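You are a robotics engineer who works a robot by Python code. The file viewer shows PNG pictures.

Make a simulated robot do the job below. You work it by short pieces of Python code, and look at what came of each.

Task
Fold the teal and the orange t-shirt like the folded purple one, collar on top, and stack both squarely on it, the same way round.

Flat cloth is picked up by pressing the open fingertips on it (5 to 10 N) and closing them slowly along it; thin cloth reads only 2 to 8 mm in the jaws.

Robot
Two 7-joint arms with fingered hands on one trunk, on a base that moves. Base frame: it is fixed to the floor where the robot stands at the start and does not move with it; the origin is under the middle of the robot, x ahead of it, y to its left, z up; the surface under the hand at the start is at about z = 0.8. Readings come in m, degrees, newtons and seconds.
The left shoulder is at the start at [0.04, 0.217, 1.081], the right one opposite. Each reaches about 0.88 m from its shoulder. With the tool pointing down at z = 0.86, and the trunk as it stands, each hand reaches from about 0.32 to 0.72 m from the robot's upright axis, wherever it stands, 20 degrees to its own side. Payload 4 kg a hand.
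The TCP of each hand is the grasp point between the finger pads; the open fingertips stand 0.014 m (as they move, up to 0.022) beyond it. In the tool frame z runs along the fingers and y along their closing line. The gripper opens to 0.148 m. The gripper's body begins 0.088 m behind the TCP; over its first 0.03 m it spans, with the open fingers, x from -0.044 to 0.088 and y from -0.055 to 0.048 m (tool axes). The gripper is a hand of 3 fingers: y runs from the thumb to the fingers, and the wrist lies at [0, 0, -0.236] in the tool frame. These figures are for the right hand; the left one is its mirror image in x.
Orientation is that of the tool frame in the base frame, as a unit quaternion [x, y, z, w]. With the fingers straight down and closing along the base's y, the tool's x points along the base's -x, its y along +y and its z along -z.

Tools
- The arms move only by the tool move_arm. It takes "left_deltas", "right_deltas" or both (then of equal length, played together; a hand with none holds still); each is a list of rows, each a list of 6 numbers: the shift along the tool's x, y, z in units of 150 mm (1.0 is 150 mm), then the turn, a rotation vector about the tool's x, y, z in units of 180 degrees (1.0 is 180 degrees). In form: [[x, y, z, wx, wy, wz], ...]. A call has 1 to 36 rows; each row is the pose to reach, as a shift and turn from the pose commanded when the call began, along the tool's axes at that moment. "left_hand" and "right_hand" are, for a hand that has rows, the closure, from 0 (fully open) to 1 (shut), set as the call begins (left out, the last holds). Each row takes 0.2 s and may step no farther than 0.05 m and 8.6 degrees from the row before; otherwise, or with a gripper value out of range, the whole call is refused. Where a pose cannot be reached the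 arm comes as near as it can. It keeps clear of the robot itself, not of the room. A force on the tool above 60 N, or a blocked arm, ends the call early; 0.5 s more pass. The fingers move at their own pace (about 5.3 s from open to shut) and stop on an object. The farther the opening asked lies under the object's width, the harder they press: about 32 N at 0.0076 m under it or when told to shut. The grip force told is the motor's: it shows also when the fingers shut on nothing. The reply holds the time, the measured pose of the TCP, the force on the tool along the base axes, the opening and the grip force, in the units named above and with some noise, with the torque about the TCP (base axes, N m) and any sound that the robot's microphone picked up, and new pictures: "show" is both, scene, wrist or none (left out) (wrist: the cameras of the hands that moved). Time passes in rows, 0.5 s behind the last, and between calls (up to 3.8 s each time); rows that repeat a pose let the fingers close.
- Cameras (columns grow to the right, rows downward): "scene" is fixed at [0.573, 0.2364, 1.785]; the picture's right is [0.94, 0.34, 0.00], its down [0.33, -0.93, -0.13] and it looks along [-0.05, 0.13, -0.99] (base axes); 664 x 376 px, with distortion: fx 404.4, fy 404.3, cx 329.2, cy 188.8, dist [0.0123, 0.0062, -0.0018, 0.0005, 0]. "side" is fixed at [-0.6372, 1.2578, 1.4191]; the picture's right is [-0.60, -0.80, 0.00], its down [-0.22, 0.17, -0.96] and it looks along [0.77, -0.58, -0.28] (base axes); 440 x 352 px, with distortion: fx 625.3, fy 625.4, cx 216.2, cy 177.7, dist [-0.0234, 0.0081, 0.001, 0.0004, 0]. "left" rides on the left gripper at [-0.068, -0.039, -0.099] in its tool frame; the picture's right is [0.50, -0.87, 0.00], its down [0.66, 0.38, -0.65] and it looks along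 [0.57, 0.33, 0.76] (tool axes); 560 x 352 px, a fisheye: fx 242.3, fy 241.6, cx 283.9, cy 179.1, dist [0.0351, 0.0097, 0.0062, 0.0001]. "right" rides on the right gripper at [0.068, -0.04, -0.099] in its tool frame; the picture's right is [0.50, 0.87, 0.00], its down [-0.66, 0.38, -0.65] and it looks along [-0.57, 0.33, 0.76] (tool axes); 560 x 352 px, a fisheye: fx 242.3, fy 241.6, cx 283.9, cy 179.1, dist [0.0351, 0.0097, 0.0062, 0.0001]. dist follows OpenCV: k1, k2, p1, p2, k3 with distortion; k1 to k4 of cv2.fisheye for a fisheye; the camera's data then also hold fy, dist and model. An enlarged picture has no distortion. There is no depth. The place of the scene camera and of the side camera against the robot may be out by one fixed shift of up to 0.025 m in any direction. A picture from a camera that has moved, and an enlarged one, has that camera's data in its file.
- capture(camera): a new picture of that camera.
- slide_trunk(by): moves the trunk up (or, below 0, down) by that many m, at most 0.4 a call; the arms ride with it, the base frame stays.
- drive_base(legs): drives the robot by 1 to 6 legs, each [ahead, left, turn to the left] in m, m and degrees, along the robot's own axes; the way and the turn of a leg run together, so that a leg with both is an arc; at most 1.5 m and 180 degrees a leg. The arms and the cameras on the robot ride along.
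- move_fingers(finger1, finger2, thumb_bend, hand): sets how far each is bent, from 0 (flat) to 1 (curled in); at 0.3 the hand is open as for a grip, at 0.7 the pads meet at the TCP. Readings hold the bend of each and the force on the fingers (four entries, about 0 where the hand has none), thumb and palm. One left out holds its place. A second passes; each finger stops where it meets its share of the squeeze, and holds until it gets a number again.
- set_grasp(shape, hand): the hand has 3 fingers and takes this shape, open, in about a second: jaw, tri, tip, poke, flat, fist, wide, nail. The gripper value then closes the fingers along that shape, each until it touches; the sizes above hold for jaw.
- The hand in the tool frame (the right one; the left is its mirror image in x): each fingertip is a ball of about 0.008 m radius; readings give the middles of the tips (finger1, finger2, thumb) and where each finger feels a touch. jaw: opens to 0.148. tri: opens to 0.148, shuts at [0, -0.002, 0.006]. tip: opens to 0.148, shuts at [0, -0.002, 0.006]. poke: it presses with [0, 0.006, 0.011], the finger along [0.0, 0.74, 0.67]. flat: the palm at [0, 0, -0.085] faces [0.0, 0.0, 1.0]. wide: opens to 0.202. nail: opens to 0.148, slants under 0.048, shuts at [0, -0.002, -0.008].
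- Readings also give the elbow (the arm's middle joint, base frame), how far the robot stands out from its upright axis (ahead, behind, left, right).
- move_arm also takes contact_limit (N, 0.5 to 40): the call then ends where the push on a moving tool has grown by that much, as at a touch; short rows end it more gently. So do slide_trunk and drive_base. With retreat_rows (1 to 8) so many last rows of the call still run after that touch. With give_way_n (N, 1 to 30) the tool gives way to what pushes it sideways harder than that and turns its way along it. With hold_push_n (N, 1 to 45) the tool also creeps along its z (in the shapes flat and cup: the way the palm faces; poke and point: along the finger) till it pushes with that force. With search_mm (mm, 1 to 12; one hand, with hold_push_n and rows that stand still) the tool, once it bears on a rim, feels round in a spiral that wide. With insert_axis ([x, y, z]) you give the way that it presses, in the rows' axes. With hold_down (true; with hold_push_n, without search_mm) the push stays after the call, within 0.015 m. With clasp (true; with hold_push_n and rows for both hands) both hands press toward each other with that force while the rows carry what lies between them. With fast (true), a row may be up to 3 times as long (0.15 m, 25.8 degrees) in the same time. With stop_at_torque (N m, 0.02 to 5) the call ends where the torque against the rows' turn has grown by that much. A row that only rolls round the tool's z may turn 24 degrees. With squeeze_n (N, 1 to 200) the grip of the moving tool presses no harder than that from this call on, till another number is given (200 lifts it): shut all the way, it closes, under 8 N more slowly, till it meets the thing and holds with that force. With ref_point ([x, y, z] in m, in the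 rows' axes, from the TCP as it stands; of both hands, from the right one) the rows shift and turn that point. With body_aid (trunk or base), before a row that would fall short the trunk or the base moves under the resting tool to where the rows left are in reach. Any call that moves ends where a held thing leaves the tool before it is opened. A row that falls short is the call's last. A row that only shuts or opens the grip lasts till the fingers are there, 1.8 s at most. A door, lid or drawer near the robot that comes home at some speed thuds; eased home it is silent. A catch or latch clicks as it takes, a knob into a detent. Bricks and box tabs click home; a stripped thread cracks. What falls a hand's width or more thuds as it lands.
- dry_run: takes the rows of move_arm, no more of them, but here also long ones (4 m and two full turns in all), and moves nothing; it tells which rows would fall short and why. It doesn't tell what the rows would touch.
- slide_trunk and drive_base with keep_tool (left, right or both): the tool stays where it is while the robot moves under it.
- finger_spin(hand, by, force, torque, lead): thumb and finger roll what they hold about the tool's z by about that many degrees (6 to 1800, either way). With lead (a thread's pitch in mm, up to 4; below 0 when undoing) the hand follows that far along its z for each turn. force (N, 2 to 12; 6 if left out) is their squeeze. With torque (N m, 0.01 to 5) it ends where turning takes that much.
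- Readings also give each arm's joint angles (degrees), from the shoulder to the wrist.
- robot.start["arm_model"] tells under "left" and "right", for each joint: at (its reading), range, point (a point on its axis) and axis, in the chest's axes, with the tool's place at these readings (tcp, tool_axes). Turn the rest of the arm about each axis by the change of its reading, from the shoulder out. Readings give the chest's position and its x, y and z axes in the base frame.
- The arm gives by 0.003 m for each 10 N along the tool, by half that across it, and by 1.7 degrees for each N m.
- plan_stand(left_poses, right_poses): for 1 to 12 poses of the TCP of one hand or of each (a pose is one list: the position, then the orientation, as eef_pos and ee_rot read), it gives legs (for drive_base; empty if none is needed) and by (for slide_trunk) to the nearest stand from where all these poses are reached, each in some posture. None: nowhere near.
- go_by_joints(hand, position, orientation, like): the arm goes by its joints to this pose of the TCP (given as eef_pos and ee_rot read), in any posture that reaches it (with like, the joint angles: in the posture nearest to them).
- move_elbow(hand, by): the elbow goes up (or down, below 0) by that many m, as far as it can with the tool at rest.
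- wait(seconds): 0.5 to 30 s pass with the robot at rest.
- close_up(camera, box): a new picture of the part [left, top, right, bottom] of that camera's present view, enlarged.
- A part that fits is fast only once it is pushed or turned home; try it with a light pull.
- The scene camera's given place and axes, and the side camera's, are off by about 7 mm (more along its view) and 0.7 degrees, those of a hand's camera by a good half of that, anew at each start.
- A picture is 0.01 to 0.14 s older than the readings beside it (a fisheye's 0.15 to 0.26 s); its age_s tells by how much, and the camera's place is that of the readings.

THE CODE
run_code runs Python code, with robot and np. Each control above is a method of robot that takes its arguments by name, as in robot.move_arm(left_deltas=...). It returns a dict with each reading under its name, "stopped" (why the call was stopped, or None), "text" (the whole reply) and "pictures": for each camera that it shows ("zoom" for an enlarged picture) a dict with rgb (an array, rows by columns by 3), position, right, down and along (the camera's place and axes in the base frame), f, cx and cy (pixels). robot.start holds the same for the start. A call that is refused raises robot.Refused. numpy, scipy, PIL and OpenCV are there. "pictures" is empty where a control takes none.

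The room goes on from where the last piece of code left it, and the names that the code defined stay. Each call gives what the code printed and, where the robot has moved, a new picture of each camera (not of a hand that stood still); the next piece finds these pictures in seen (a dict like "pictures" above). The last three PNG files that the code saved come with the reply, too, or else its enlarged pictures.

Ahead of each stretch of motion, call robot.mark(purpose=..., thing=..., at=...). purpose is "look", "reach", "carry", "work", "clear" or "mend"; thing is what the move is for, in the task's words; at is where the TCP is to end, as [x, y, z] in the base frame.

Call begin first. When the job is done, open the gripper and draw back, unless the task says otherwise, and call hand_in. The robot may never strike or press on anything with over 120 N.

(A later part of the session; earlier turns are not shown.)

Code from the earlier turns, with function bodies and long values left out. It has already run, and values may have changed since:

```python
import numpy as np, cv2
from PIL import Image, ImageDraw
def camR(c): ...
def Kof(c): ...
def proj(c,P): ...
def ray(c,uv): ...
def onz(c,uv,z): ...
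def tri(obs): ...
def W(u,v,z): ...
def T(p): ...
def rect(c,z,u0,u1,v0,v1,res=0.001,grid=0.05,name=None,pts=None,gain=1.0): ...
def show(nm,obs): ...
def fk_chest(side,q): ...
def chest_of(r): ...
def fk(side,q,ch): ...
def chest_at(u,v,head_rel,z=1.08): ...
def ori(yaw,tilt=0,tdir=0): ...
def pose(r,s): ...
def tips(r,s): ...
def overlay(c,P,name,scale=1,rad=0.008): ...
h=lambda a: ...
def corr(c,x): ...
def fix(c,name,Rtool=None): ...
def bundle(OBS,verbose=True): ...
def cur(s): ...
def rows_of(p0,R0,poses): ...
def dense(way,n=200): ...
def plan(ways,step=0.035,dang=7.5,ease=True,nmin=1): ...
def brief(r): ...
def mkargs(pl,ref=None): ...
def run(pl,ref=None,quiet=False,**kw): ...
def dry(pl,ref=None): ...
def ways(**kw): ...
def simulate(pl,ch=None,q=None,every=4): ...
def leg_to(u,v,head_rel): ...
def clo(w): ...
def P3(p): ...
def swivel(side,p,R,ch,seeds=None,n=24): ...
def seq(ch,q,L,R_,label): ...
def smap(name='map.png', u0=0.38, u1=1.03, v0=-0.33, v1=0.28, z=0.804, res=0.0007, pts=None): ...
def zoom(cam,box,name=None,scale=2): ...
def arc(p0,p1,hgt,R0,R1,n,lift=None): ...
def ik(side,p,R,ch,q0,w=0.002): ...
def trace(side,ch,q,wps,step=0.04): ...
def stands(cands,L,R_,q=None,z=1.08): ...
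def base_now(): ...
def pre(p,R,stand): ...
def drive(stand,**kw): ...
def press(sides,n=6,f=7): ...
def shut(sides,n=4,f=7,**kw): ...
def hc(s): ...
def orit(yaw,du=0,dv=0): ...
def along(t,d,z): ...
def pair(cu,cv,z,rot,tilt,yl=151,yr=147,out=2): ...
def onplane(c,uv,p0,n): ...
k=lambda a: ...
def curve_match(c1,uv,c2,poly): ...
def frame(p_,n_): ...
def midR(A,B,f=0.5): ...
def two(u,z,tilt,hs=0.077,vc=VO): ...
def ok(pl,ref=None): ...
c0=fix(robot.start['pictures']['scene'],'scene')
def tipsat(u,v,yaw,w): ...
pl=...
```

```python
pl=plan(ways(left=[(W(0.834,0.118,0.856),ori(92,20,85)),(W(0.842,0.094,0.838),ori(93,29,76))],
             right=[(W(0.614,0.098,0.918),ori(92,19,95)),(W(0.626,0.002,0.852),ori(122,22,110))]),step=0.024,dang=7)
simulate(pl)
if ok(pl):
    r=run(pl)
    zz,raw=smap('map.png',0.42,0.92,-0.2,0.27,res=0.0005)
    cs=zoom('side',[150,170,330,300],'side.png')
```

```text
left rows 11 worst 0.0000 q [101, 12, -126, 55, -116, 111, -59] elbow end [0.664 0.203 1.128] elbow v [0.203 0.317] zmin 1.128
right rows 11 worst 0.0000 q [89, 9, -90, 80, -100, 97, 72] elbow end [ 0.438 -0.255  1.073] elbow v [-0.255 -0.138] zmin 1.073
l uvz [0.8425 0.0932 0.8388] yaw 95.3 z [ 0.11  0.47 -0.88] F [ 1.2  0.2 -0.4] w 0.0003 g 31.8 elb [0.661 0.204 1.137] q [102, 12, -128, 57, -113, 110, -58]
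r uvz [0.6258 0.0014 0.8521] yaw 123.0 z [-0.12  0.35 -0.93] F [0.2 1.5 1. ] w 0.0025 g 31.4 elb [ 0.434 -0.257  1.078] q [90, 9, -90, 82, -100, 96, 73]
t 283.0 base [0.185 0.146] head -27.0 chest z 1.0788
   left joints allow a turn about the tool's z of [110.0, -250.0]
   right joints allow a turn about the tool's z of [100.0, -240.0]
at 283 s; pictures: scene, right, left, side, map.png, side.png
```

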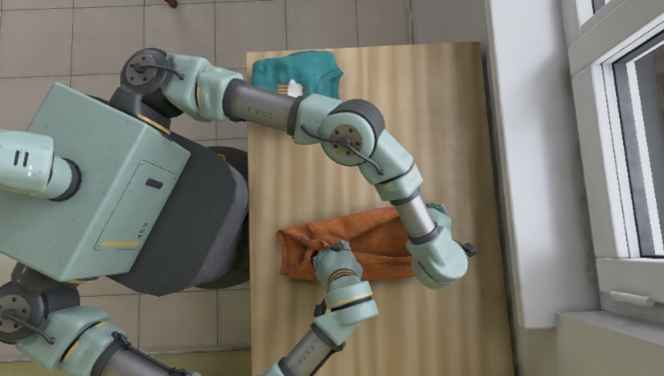

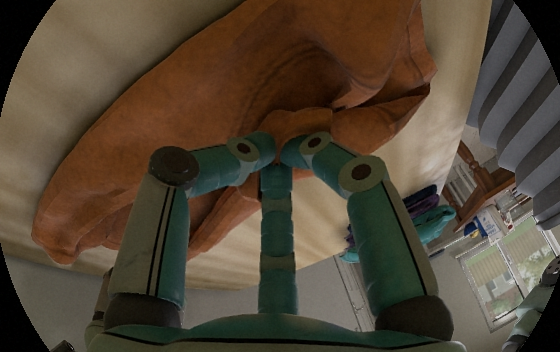

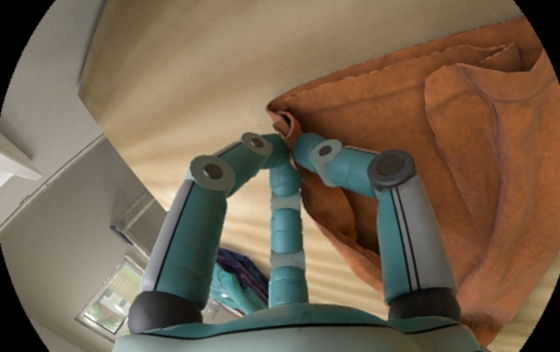

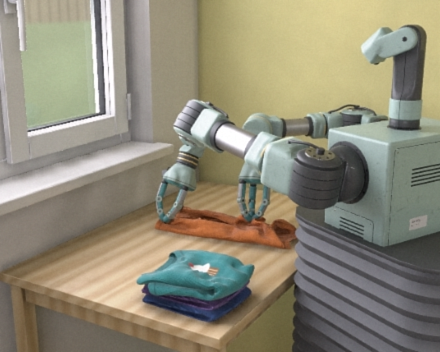

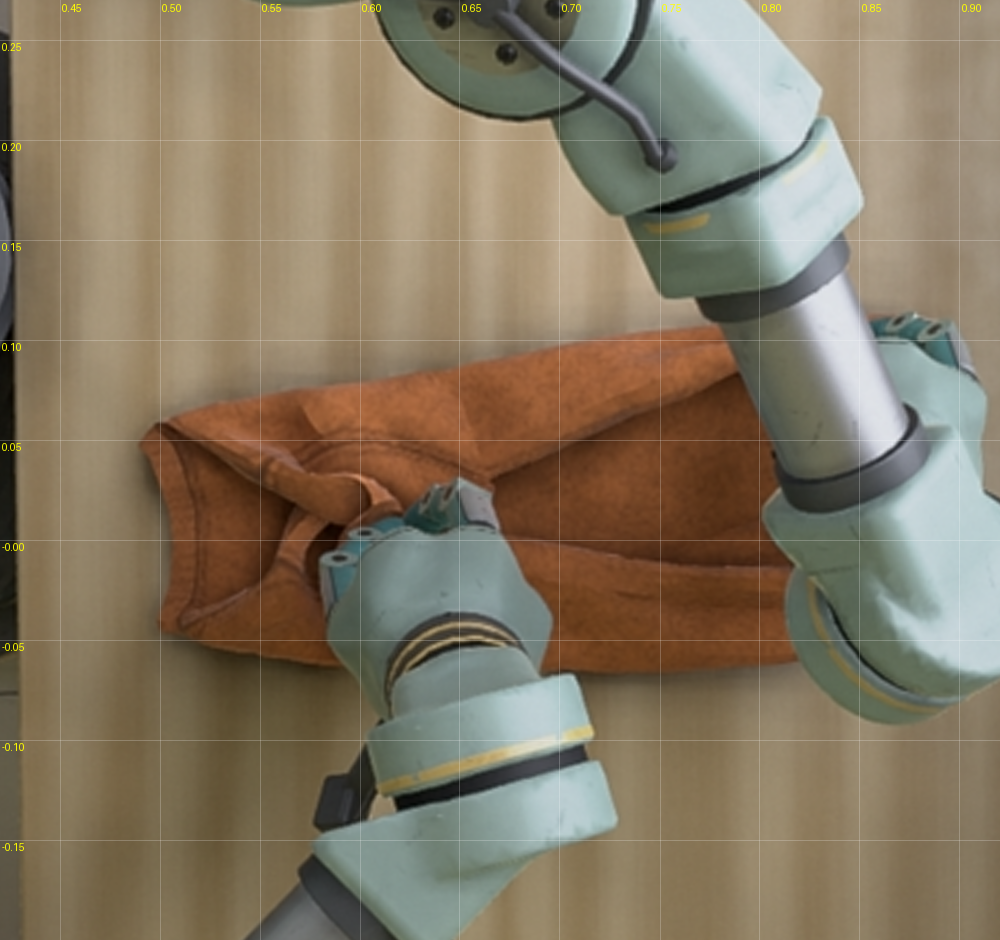

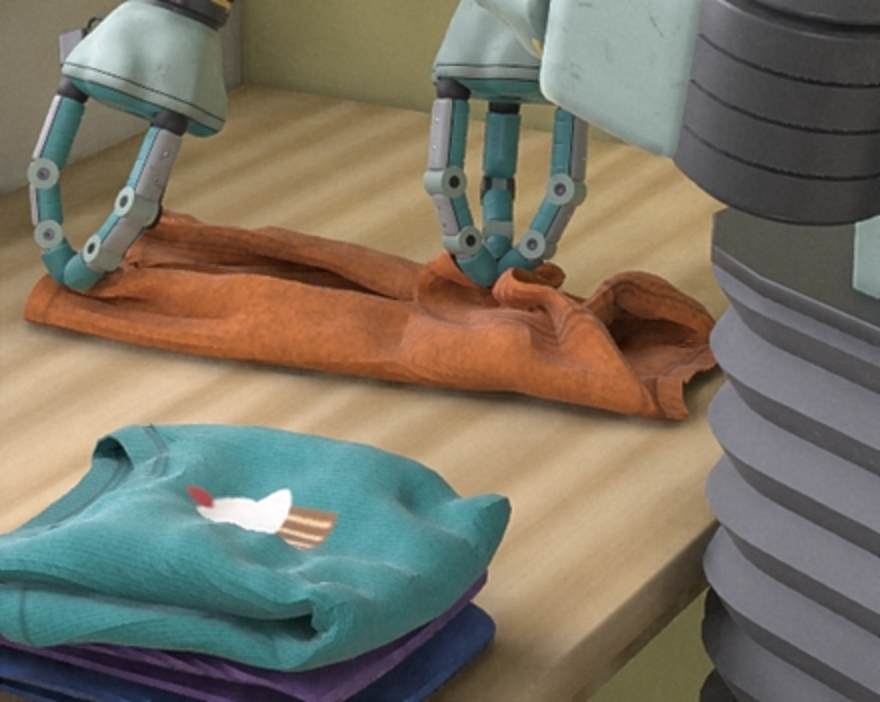

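```python
pl=plan(ways(left=[(W(0.843,0.083,0.837),ori(95,28,76)),(W(0.846,0.040,0.838),ori(95,22,65)),(W(0.84,0.022,0.862),ori(97,16,45)),(W(0.80,0.06,0.905),ori(105,8,20))],
             right=[(W(0.628,-0.008,0.852),ori(122,21,110)),(W(0.640,-0.050,0.850),ori(122,16,110)),(W(0.642,-0.072,0.875),ori(124,10,110)),(W(0.63,-0.10,0.91),ori(130,0,110))]),step=0.022,dang=7.5)
for s in pl: pl[s]=[cur(s)]*3+pl[s]
simulate(pl)
if ok(pl):
    robot.mark(purpose='clear',thing='orange t-shirt',at=P3(pl['right'][-1][0]))
    r=run(pl,left_hand=clo(0.04),right_hand=clo(0.04))
    zz,raw=smap('map.png',0.42,0.92,-0.2,0.27,res=0.0005)
    cs=zoom('side',[150,170,330,300],'side.png')
```

```text
left rows 12 worst 0.0000 q [107, 30, -108, 82, -114, 101, -29] elbow end [0.676 0.311 1.165] elbow v [0.186 0.311] zmin 1.121
right rows 12 worst 0.0000 q [104, 13, -100, 87, -108, 102, 63] elbow end [ 0.414 -0.276  1.164] elbow v [-0.276 -0.257] zmin 1.075
l uvz [0.7993 0.0605 0.9045] yaw 105.2 z [ 0.13  0.04 -0.99] F [0.6 0.3 0.1] w 0.04 g 0.2 elb [0.671 0.316 1.176] q [109, 30, -111, 84, -111, 98, -27]
r uvz [ 0.6301 -0.0994  0.9099] yaw 129.8 z [-0.  0. -1.] F [ 0.9  1.5 -0.2] w 0.0402 g 0.0 elb [ 0.41  -0.275  1.167] q [105, 13, -99, 88, -107, 102, 64]
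t 286.8 base [0.185 0.146] head -27.0 chest z 1.0788
   left joints allow a turn about the tool's z of [140.0, -220.0]
   right joints allow a turn about the tool's z of [140.0, -230.0]
at 287 s; pictures: scene, right, left, side, map.png, side.png
```

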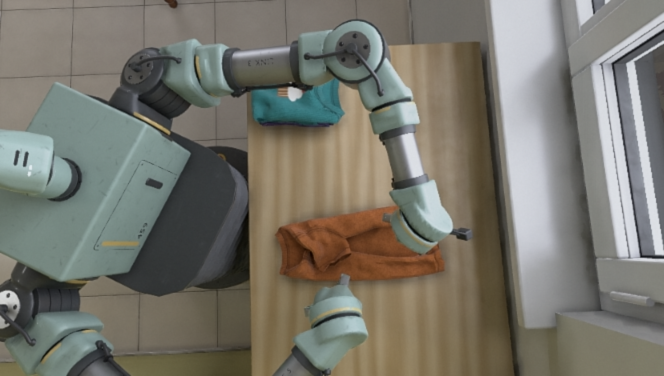

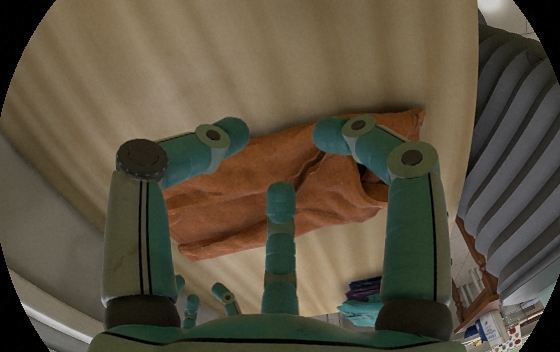

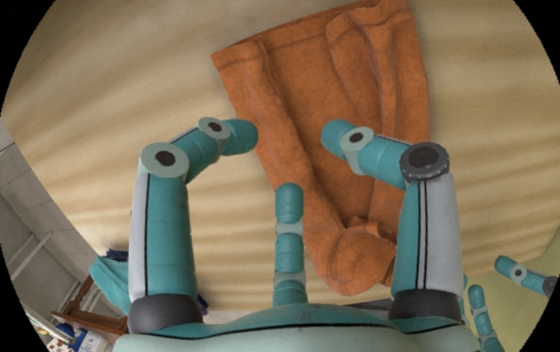

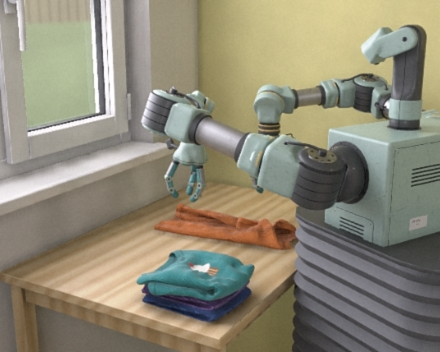

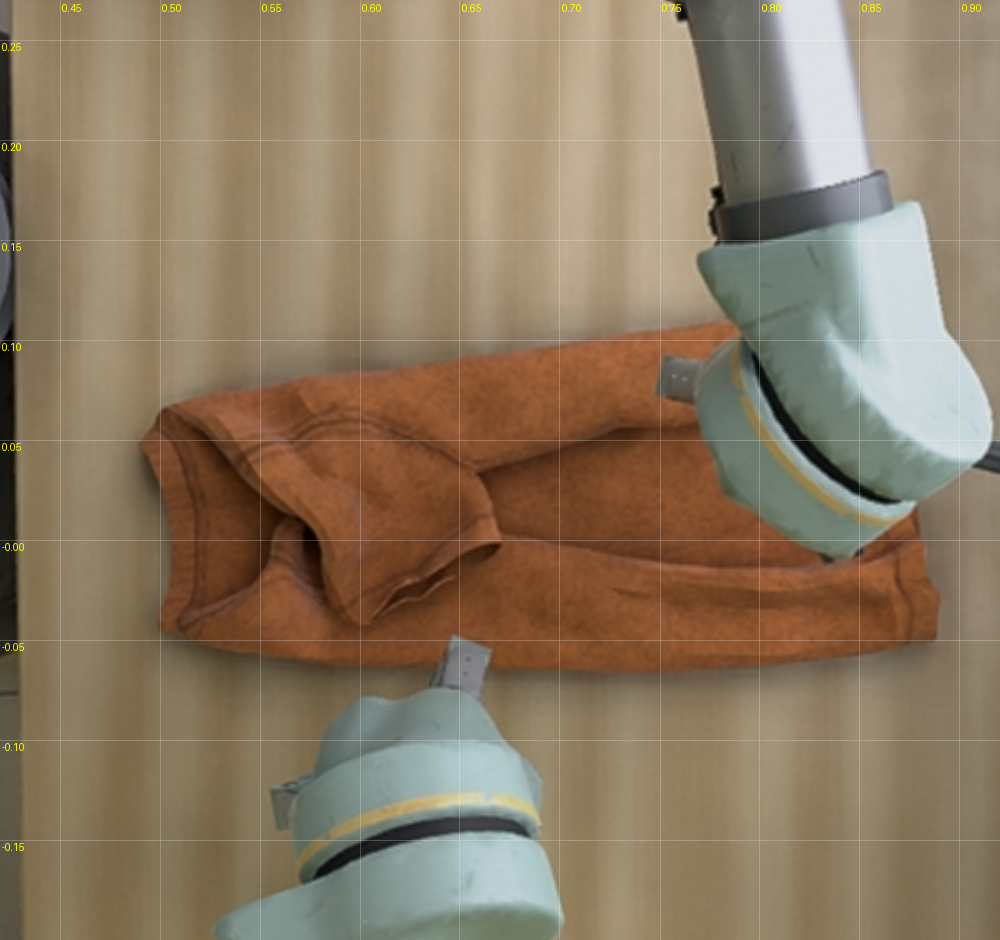

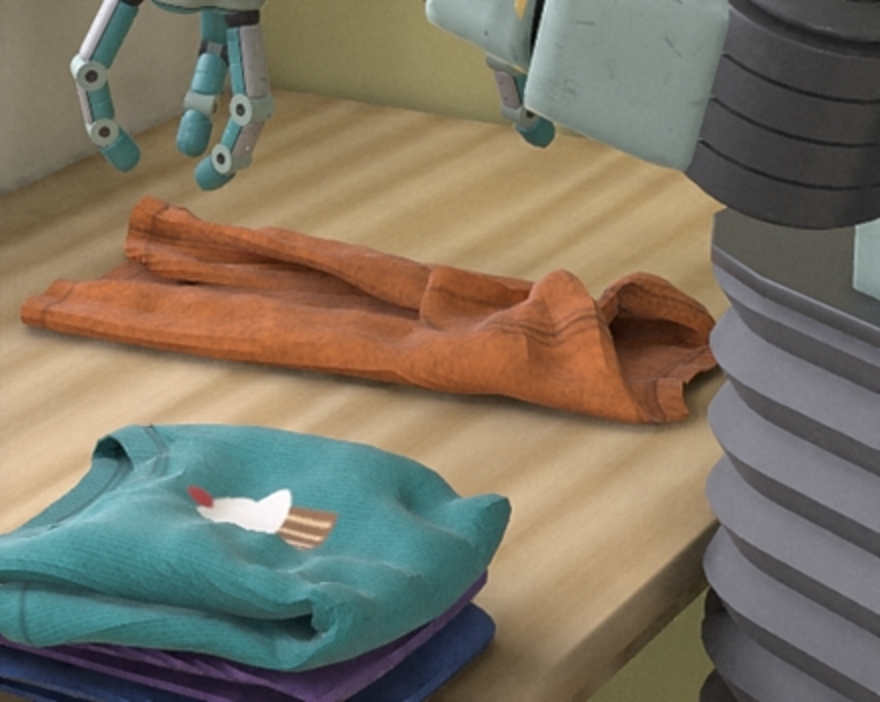

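```python
cs=zoom('side',[245,205,305,253],'side.png')
q=proj(c0,np.array([W(0.47,0.11,0.82),W(0.69,-0.09,0.82)])); print(q)
cz=zoom('scene',[262,208,372,288],'sc.png')
zr=zoom('right',[290,90,440,240],'right.png',scale=1)
```

```text
[[265.27951784 208.64239705]
 [361.42574005 291.79517889]]
at 287 s; pictures: side.png, sc.png, right.png
```

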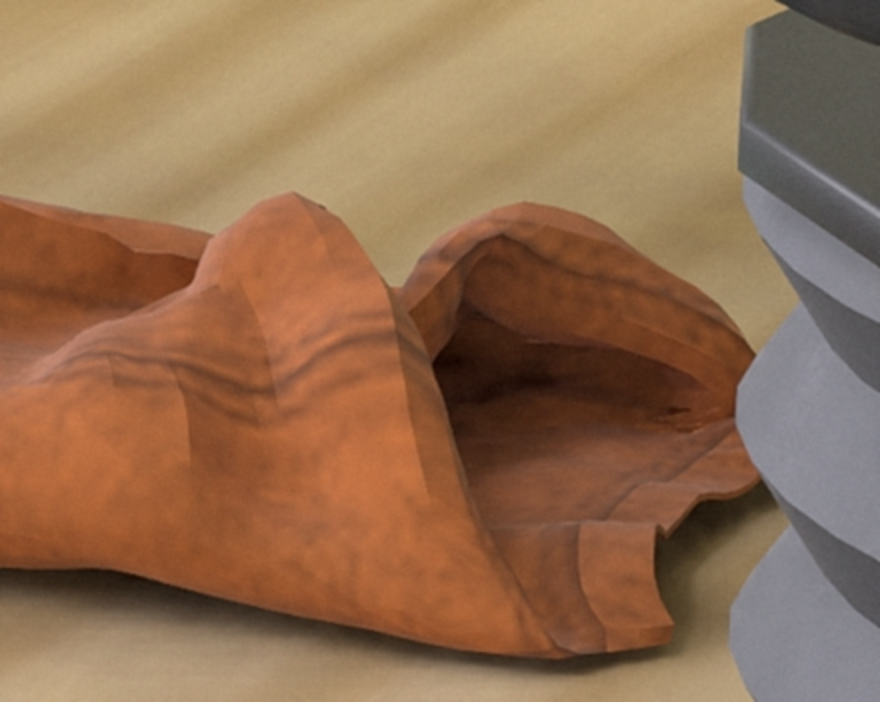

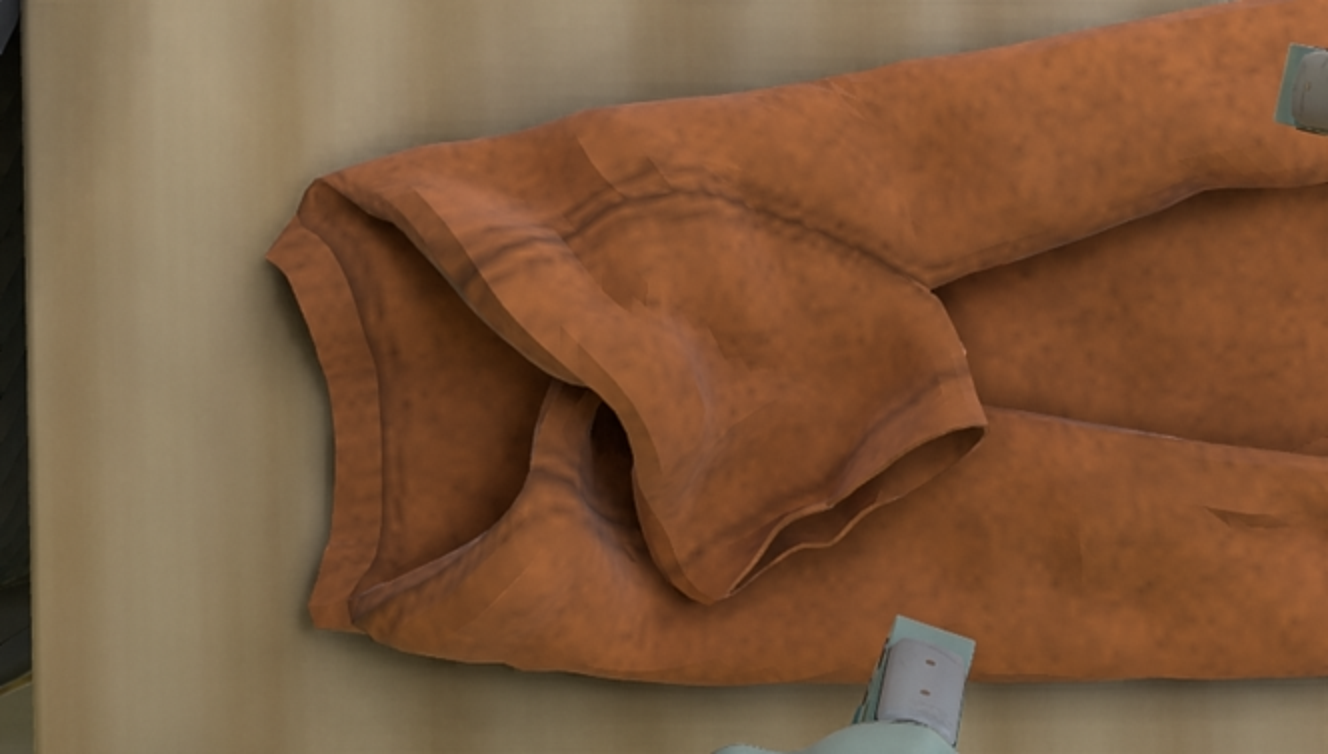

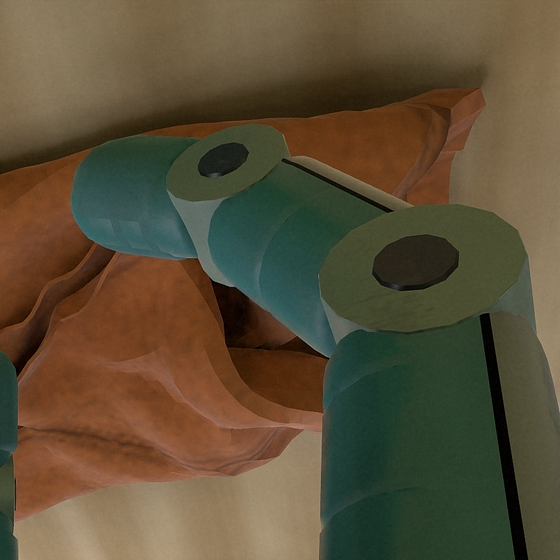

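```python
show('L seam top',[(cs,h((395,318))),(cz,h((478,268)))])
show('L peak',[(cs,h((293,193))),(cz,h((578,345)))])
show('L armhole valley',[(cs,h((275,405))),(cz,h((562,228)))])
show('L armhole mid',[(cs,h((110,362))),(cz,h((690,192)))])
show('L corner',[(cs,h((555,655))),(cz,h((318,180)))])
show('R arch top',[(cs,h((515,215))),(cz,h((535,475)))])
show('collar L tip',[(cs,h((672,635))),(cz,h((266,258)))])
for nm,px,z in [('R tip',(312,620),0.806),('A',(705,600),0.835),('R valley',(625,560),0.825),('B',(985,428),0.83)]: print(nm,np.round(T(onz(cz,h(px),z)),3))
```

```text
L seam top [0.547 0.041 0.847] [0.492 0.243 0.847] [0.0004 0.0004]
L peak [0.574 0.023 0.86 ] [0.523 0.237 0.86 ] [0.003 0.003]
L armhole valley [0.566 0.051 0.83 ] [0.506 0.259 0.83 ] [0.0001 0.0001]
L armhole mid [0.597 0.058 0.835] [0.532 0.277 0.835] [0.0015 0.0015]
L corner [0.503 0.066 0.802] [0.441 0.25  0.802] [0.0003 0.0003]
R arch top [ 0.555 -0.011  0.849] [0.519 0.198 0.849] [0.0051 0.0051]
collar L tip [0.489 0.047 0.801] [0.436 0.227 0.801] [0.0005 0.0005]
R tip [ 0.5   -0.044  0.806]
A [ 0.599 -0.04   0.835]
R valley [ 0.579 -0.031  0.825]
B [ 0.669 -0.001  0.83 ]
at 287 s; pictures: none, as the robot has not moved
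```

```python
RS=ori(180,28,0)
pl=plan(ways(left=[(W(0.735,0.03,0.885),ori(160,2,20)),(W(0.711,0.018,0.86),ori(180,0,0)),(W(0.710,0.018,0.826),ori(180,0,0))],
             right=[(W(0.598,-0.025,0.915),ori(168,20,0)),(W(0.590,0.006,0.885),RS),(W(0.588,0.006,0.836),RS)]),step=0.03,dang=8)
simulate(pl)
if ok(pl):
    robot.mark(purpose='reach',thing='orange t-shirt (shoulders)',at=P3(pl['right'][-1][0]))
    r=run(pl,right_hand=clo(0.079))
    cs=zoom('side',[225,185,315,257],'side.png')
    Image.fromarray(robot.capture(camera='right')['pictures']['right']['rgb']).resize((1120,704),Image.BICUBIC).save('right.png')
    print(r['right_fingertips'] if 'right_fingertips' in r else [k for k in r if 'right' in k])
```

```text
left rows 13 worst 0.0000 q [94, 28, -99, 92, -117, 99, 61] elbow end [0.685 0.294 1.097] elbow v [0.294 0.31 ] zmin 1.097
right rows 13 worst 0.0000 q [100, 9, -108, 124, -145, 86, 72] elbow end [ 0.434 -0.255  1.134] elbow v [-0.278 -0.255] zmin 1.134
l uvz [0.7094 0.0187 0.8265] yaw 179.8 z [-0.  0. -1.] F [0.3 0.1 0.4] w 0.04 g 0.1 elb [0.683 0.297 1.095] q [93, 28, -98, 93, -119, 101, 60]
r uvz [0.5877 0.0061 0.8358] yaw -179.8 z [ 0.47  0.   -0.88] F [-1.6  2.4  1.3] w 0.0783 g 0.1 elb [ 0.432 -0.253  1.137] q [100, 9, -108, 125, -146, 86, 72]
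t 290.0 base [0.185 0.146] head -27.0 chest z 1.0801
   left joints allow a turn about the tool's z of [230.0, -140.0]
   right joints allow a turn about the tool's z of [130.0, -180.0]
[[0.0412, 0.0225, 0.0055], [-0.0414, 0.023, 0.0055], [-0.0003, -0.0468, 0.006]]
at 290 s; pictures: scene, right, left, side, side.png, right.png
```

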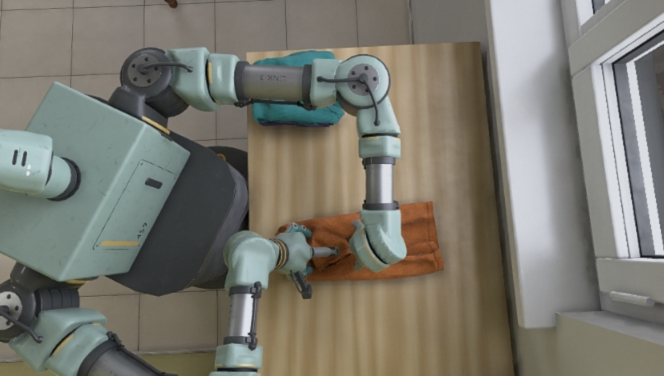

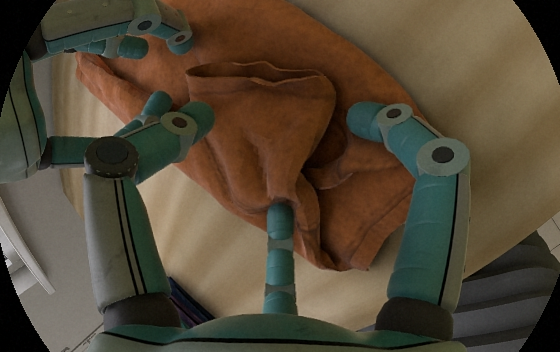

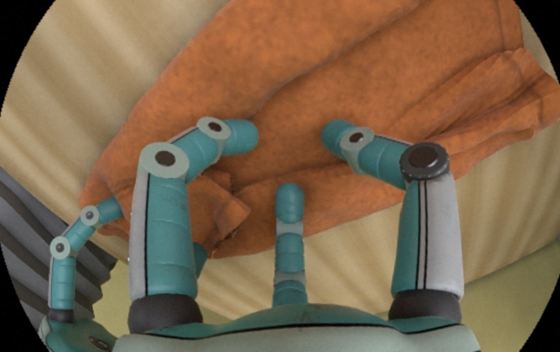

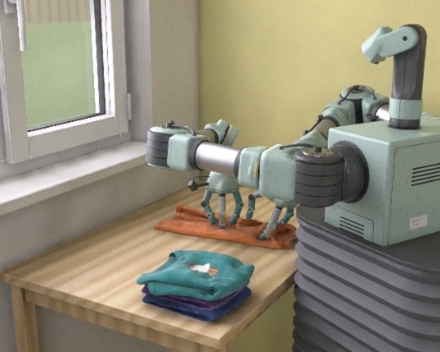

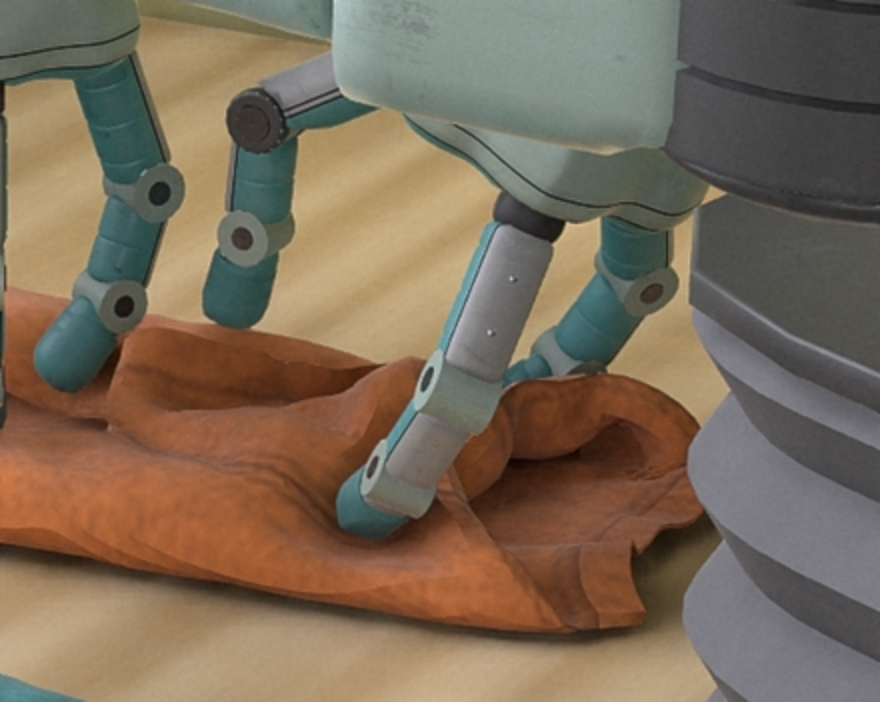

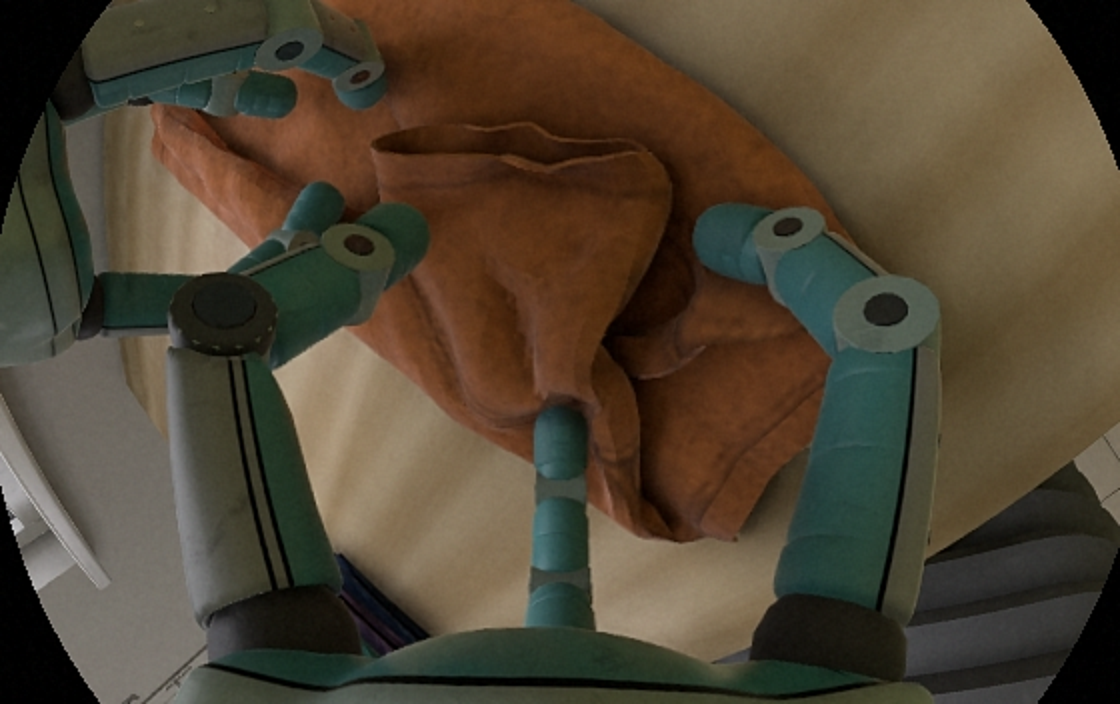

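```python
robot.mark(purpose='work',thing='orange t-shirt (smooth the shoulders flat)',at=P3(W(0.555,0.004,0.838)))
r=press(['left','right'],n=3,f=5); brief(r)
pR,RR=cur('right'); d=W(-0.036,-0.003,0.0075)
fr=np.r_[0,np.linspace(0.09,1,11),1]
pl2={'right':[(pR+d*f,RR) for f in fr],'left':[cur('left')]*len(fr)}
if ok(pl2):
    r=run(pl2,right_hand=clo(0.143),hold_push_n=5)
    print(r['right_fingertips'])
    zz,raw=smap('map.png',0.42,0.92,-0.2,0.27,res=0.0005)
    cs=zoom('side',[225,185,315,257],'side.png')
```

```text
l uvz [0.7099 0.019  0.8209] yaw 179.8 z [-0.  0. -1.] F [ 0.1 -0.2  0.5] w 0.04 g 0.1 elb [0.683 0.297 1.092] q [92, 28, -98, 93, -119, 100, 60]
r uvz [0.5882 0.0056 0.8343] yaw -179.8 z [ 0.47  0.   -0.88] F [-2.1  1.6  0.8] w 0.0783 g 0.1 elb [ 0.431 -0.254  1.136] q [100, 9, -108, 125, -146, 86, 72]
t 291.0 base [0.185 0.146] head -27.0 chest z 1.0801
   left_mean force [0.44, 0.02, 0.53]
   right_mean force [-2.6, 1.05, 0.92]
   left joints allow a turn about the tool's z of [230.0, -140.0]
   right joints allow a turn about the tool's z of [120.0, -180.0]
l uvz [0.7091 0.0186 0.818 ] yaw 179.8 z [-0.01 -0.   -1.  ] F [-1.1  1.4  5.3] w 0.0396 g 0.0 elb [0.684 0.296 1.089] q [92, 28, -98, 93, -119, 100, 60]
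r uvz [0.5625 0.0031 0.8337] yaw 179.5 z [ 0.47  0.01 -0.88] F [ 4.9  1.2 12.1] w 0.1424 g 0.1 elb [ 0.428 -0.26   1.135] q [100, 10, -108, 130, -149, 88, 76]
t 295.1 base [0.185 0.146] head -27.0 chest z 1.0802
   right_touch [[0.0722, 0.0471, 0.0125], None, None]
   left joints allow a turn about the tool's z of [230.0, -140.0]
   right joints allow a turn about the tool's z of [120.0, -170.0]
[[0.0689, 0.0394, 0.0058], [-0.0679, 0.0389, 0.0054], [-0.0001, -0.079, 0.0065]]
at 296 s; pictures: scene, right, left, side, map.png, side.png
```

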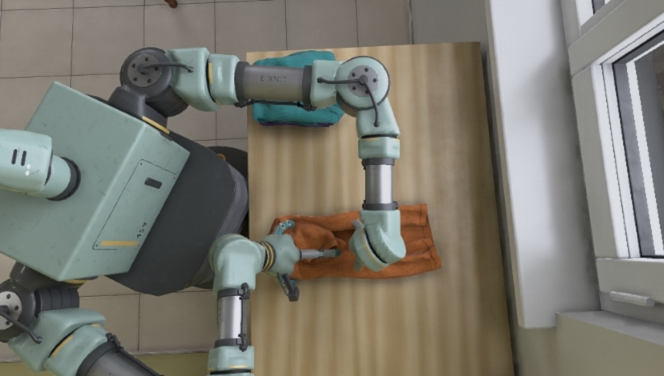

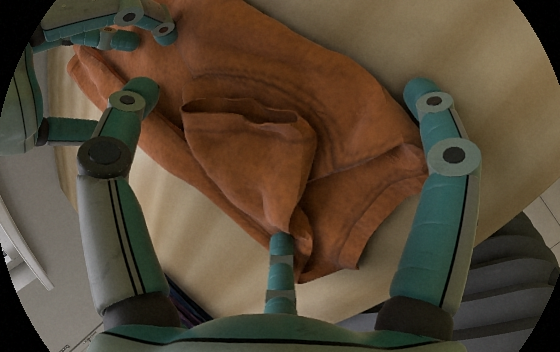

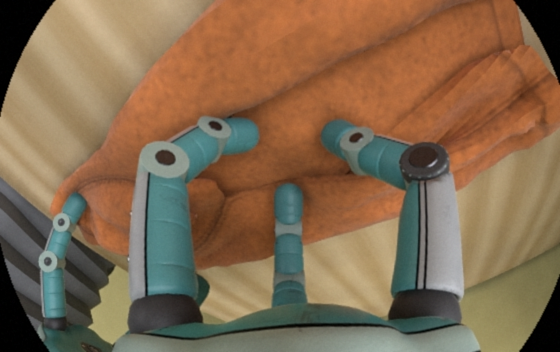

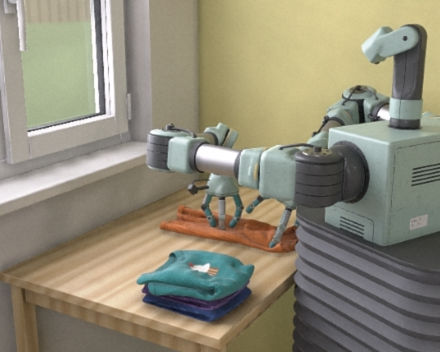

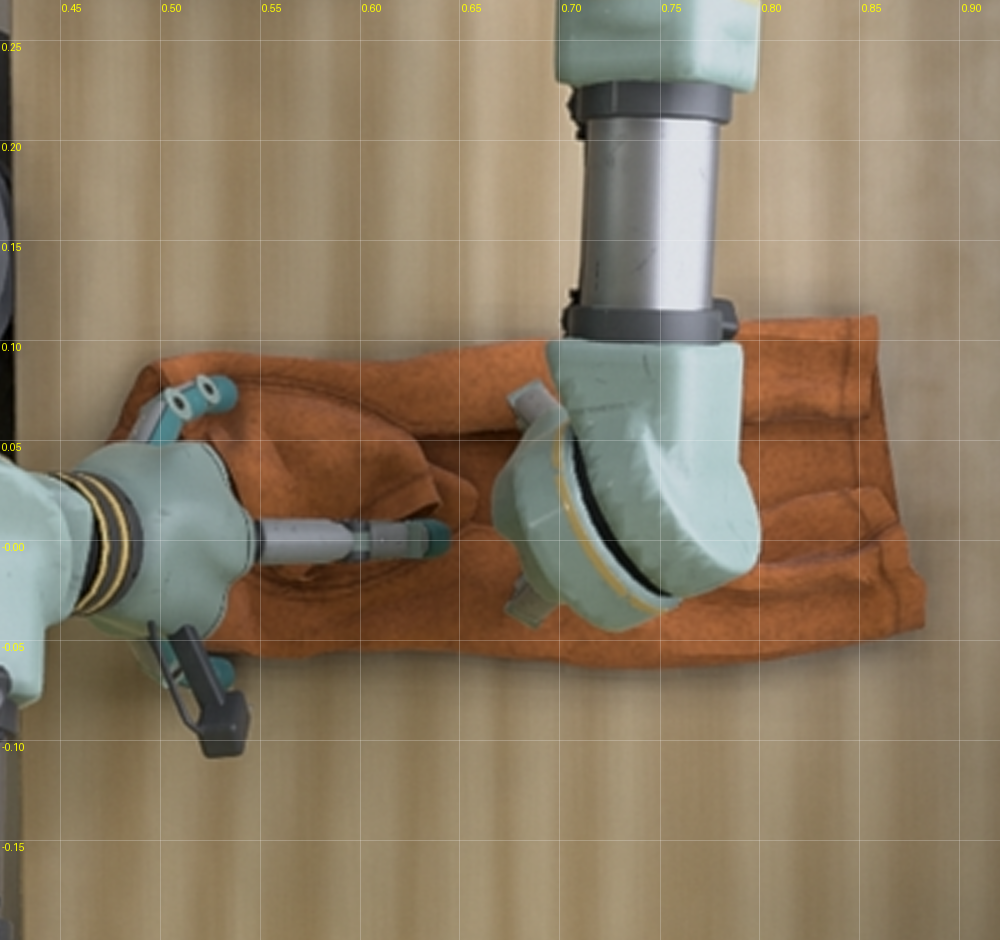

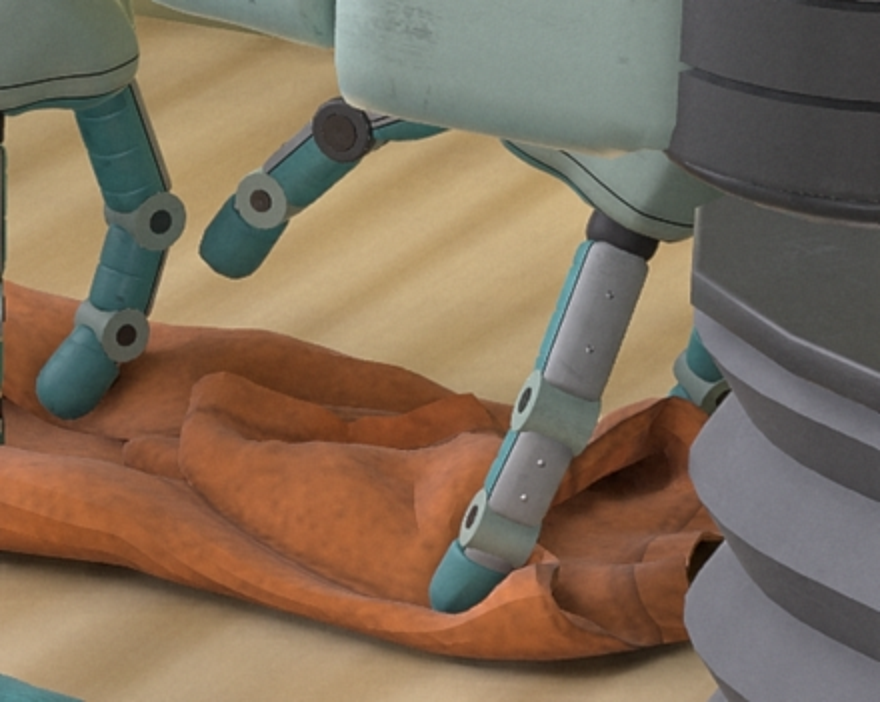

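```python
pl=plan(ways(left=[(W(0.712,0.02,0.86),ori(180,0,0)),(W(0.76,0.075,0.89),ori(200,3,0))],
             right=[(W(0.556,0.002,0.875),ori(180,27,0)),(W(0.60,-0.07,0.915),ori(165,14,20))]),step=0.03,dang=8)
simulate(pl)
if ok(pl):
    robot.mark(purpose='clear',thing='orange t-shirt',at=P3(pl['right'][-1][0]))
    r=run(pl)
    zz,raw=smap('map.png',0.42,0.92,-0.2,0.27,res=0.0005)
    cs=zoom('side',[225,185,315,257],'side.png')
    Image.fromarray(robot.capture(camera='right')['pictures']['right']['rgb']).resize((1120,704),Image.BICUBIC).save('right.png')
```

```text
left rows 6 worst 0.0000 q [99, 36, -97, 91, -119, 107, 68] elbow end [0.681 0.346 1.129] elbow v [0.296 0.346] zmin 1.096
right rows 6 worst 0.0000 q [104, 21, -96, 109, -114, 89, 50] elbow end [ 0.381 -0.314  1.16 ] elbow v [-0.314 -0.261] zmin 1.143
l uvz [0.7599 0.0747 0.8882] yaw -159.9 z [ 0.05  0.   -1.  ] F [ 0.  -0.2  0.4] w 0.04 g 0.1 elb [0.68  0.348 1.131] q [100, 36, -97, 93, -120, 107, 70]
r uvz [ 0.5979 -0.0694  0.9111] yaw 164.8 z [ 0.22  0.08 -0.97] F [-1.3  1.6  0.2] w 0.1427 g 0.0 elb [ 0.379 -0.313  1.164] q [104, 21, -96, 110, -114, 88, 51]
t 301.0 base [0.185 0.146] head -27.0 chest z 1.0801
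   left joints allow a turn about the tool's z of [240.0, -130.0]
   right joints allow a turn about the tool's z of [150.0, -220.0]
at 301 s; pictures: scene, right, left, side, map.png, side.png, right.png
```

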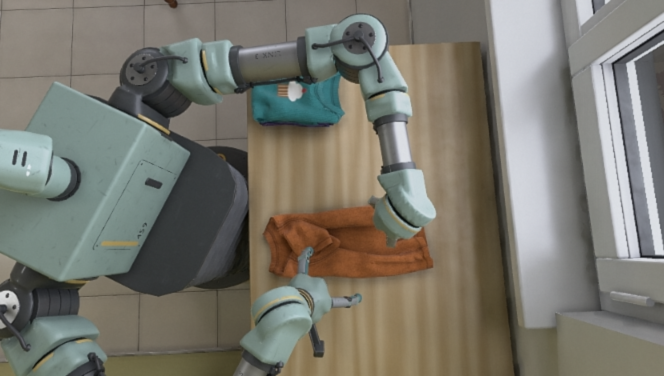

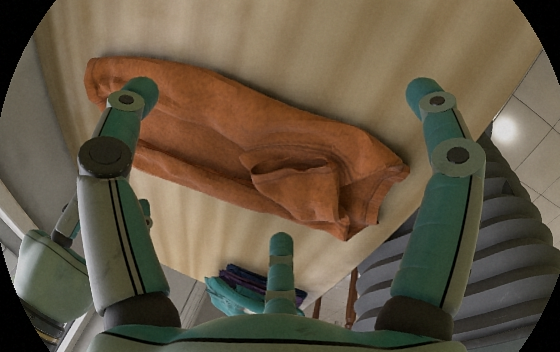

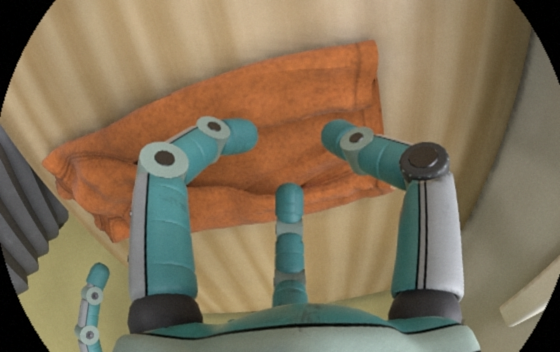

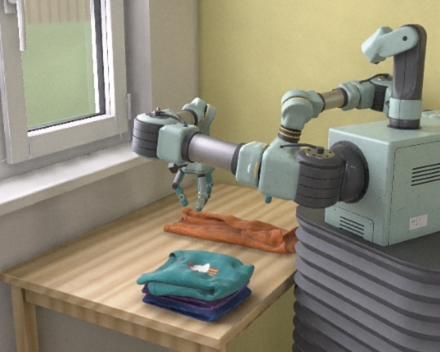

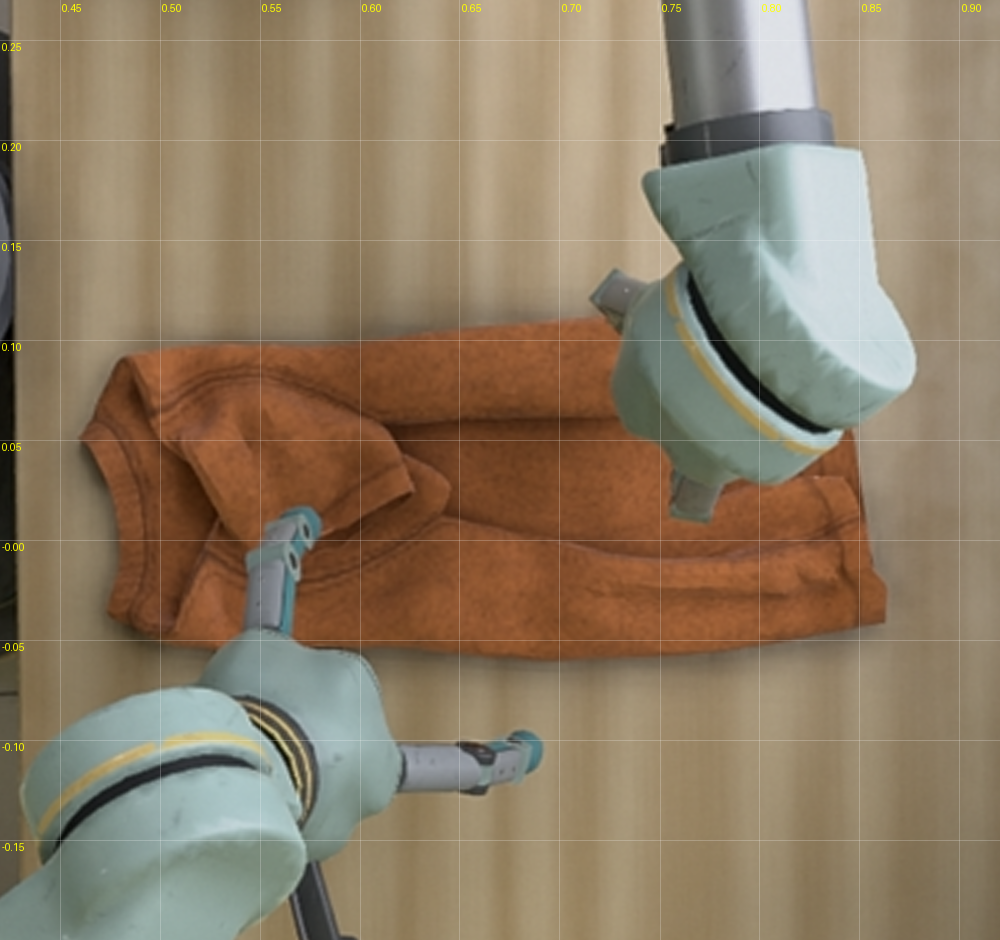

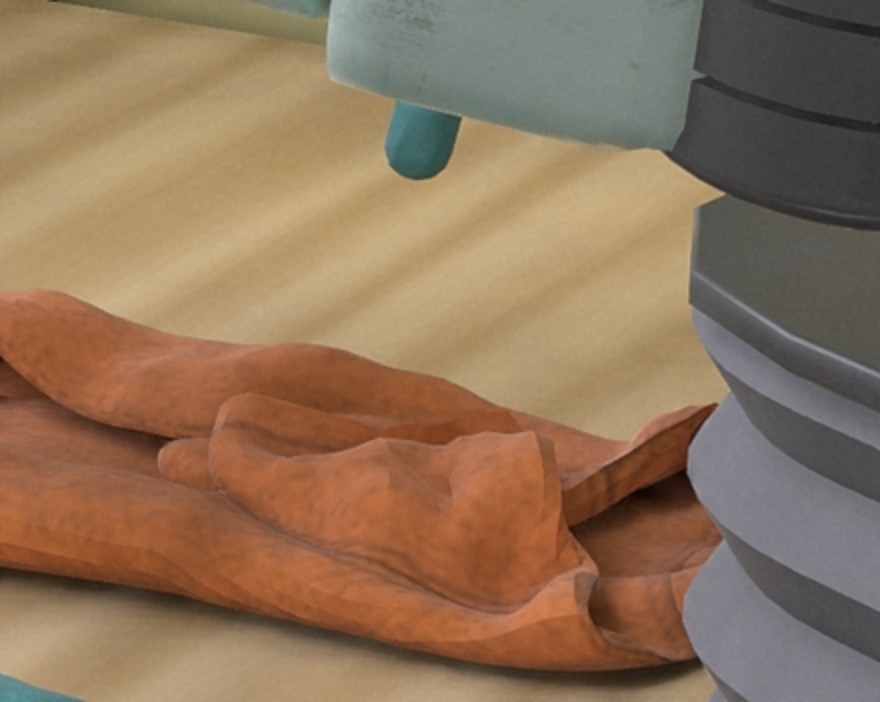

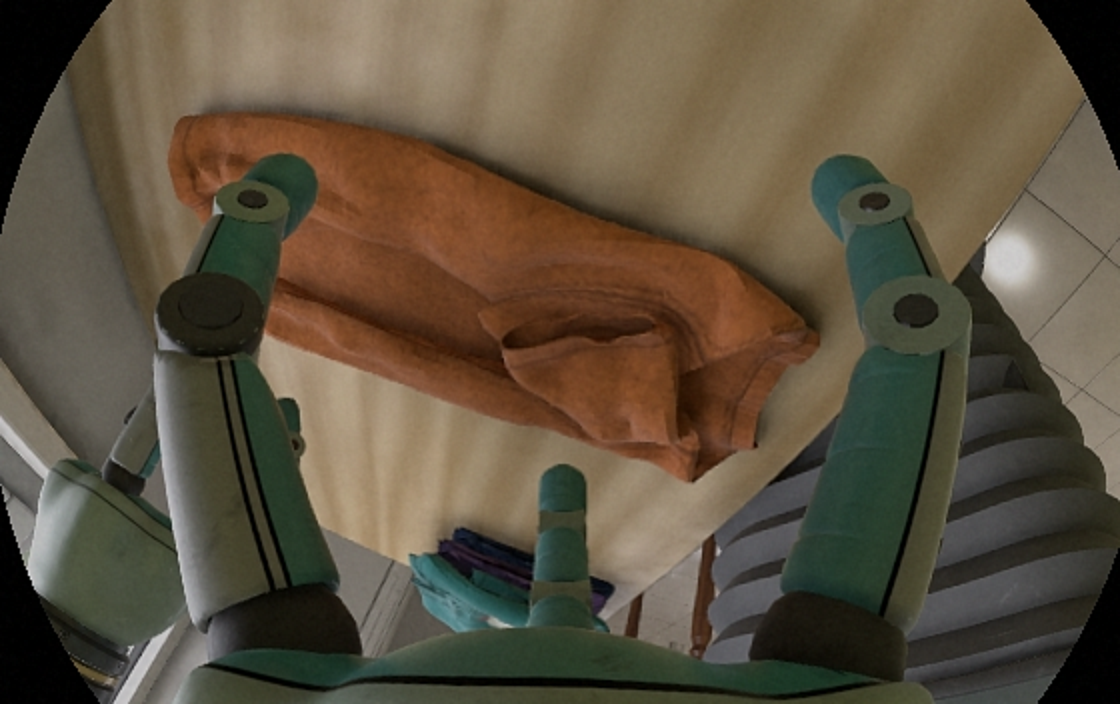

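```python
zr=zoom('right',[290,115,420,245],'right.png',scale=2)
_=rect(zr,0.825,0.45,0.64,-0.09,0.11,res=0.00025,grid=0.01,name='a.png',gain=1.5)
cz=zoom('scene',[256,206,346,286],'sc.png')
```

```text
at 301 s; pictures: right.png, a.png, sc.png
```

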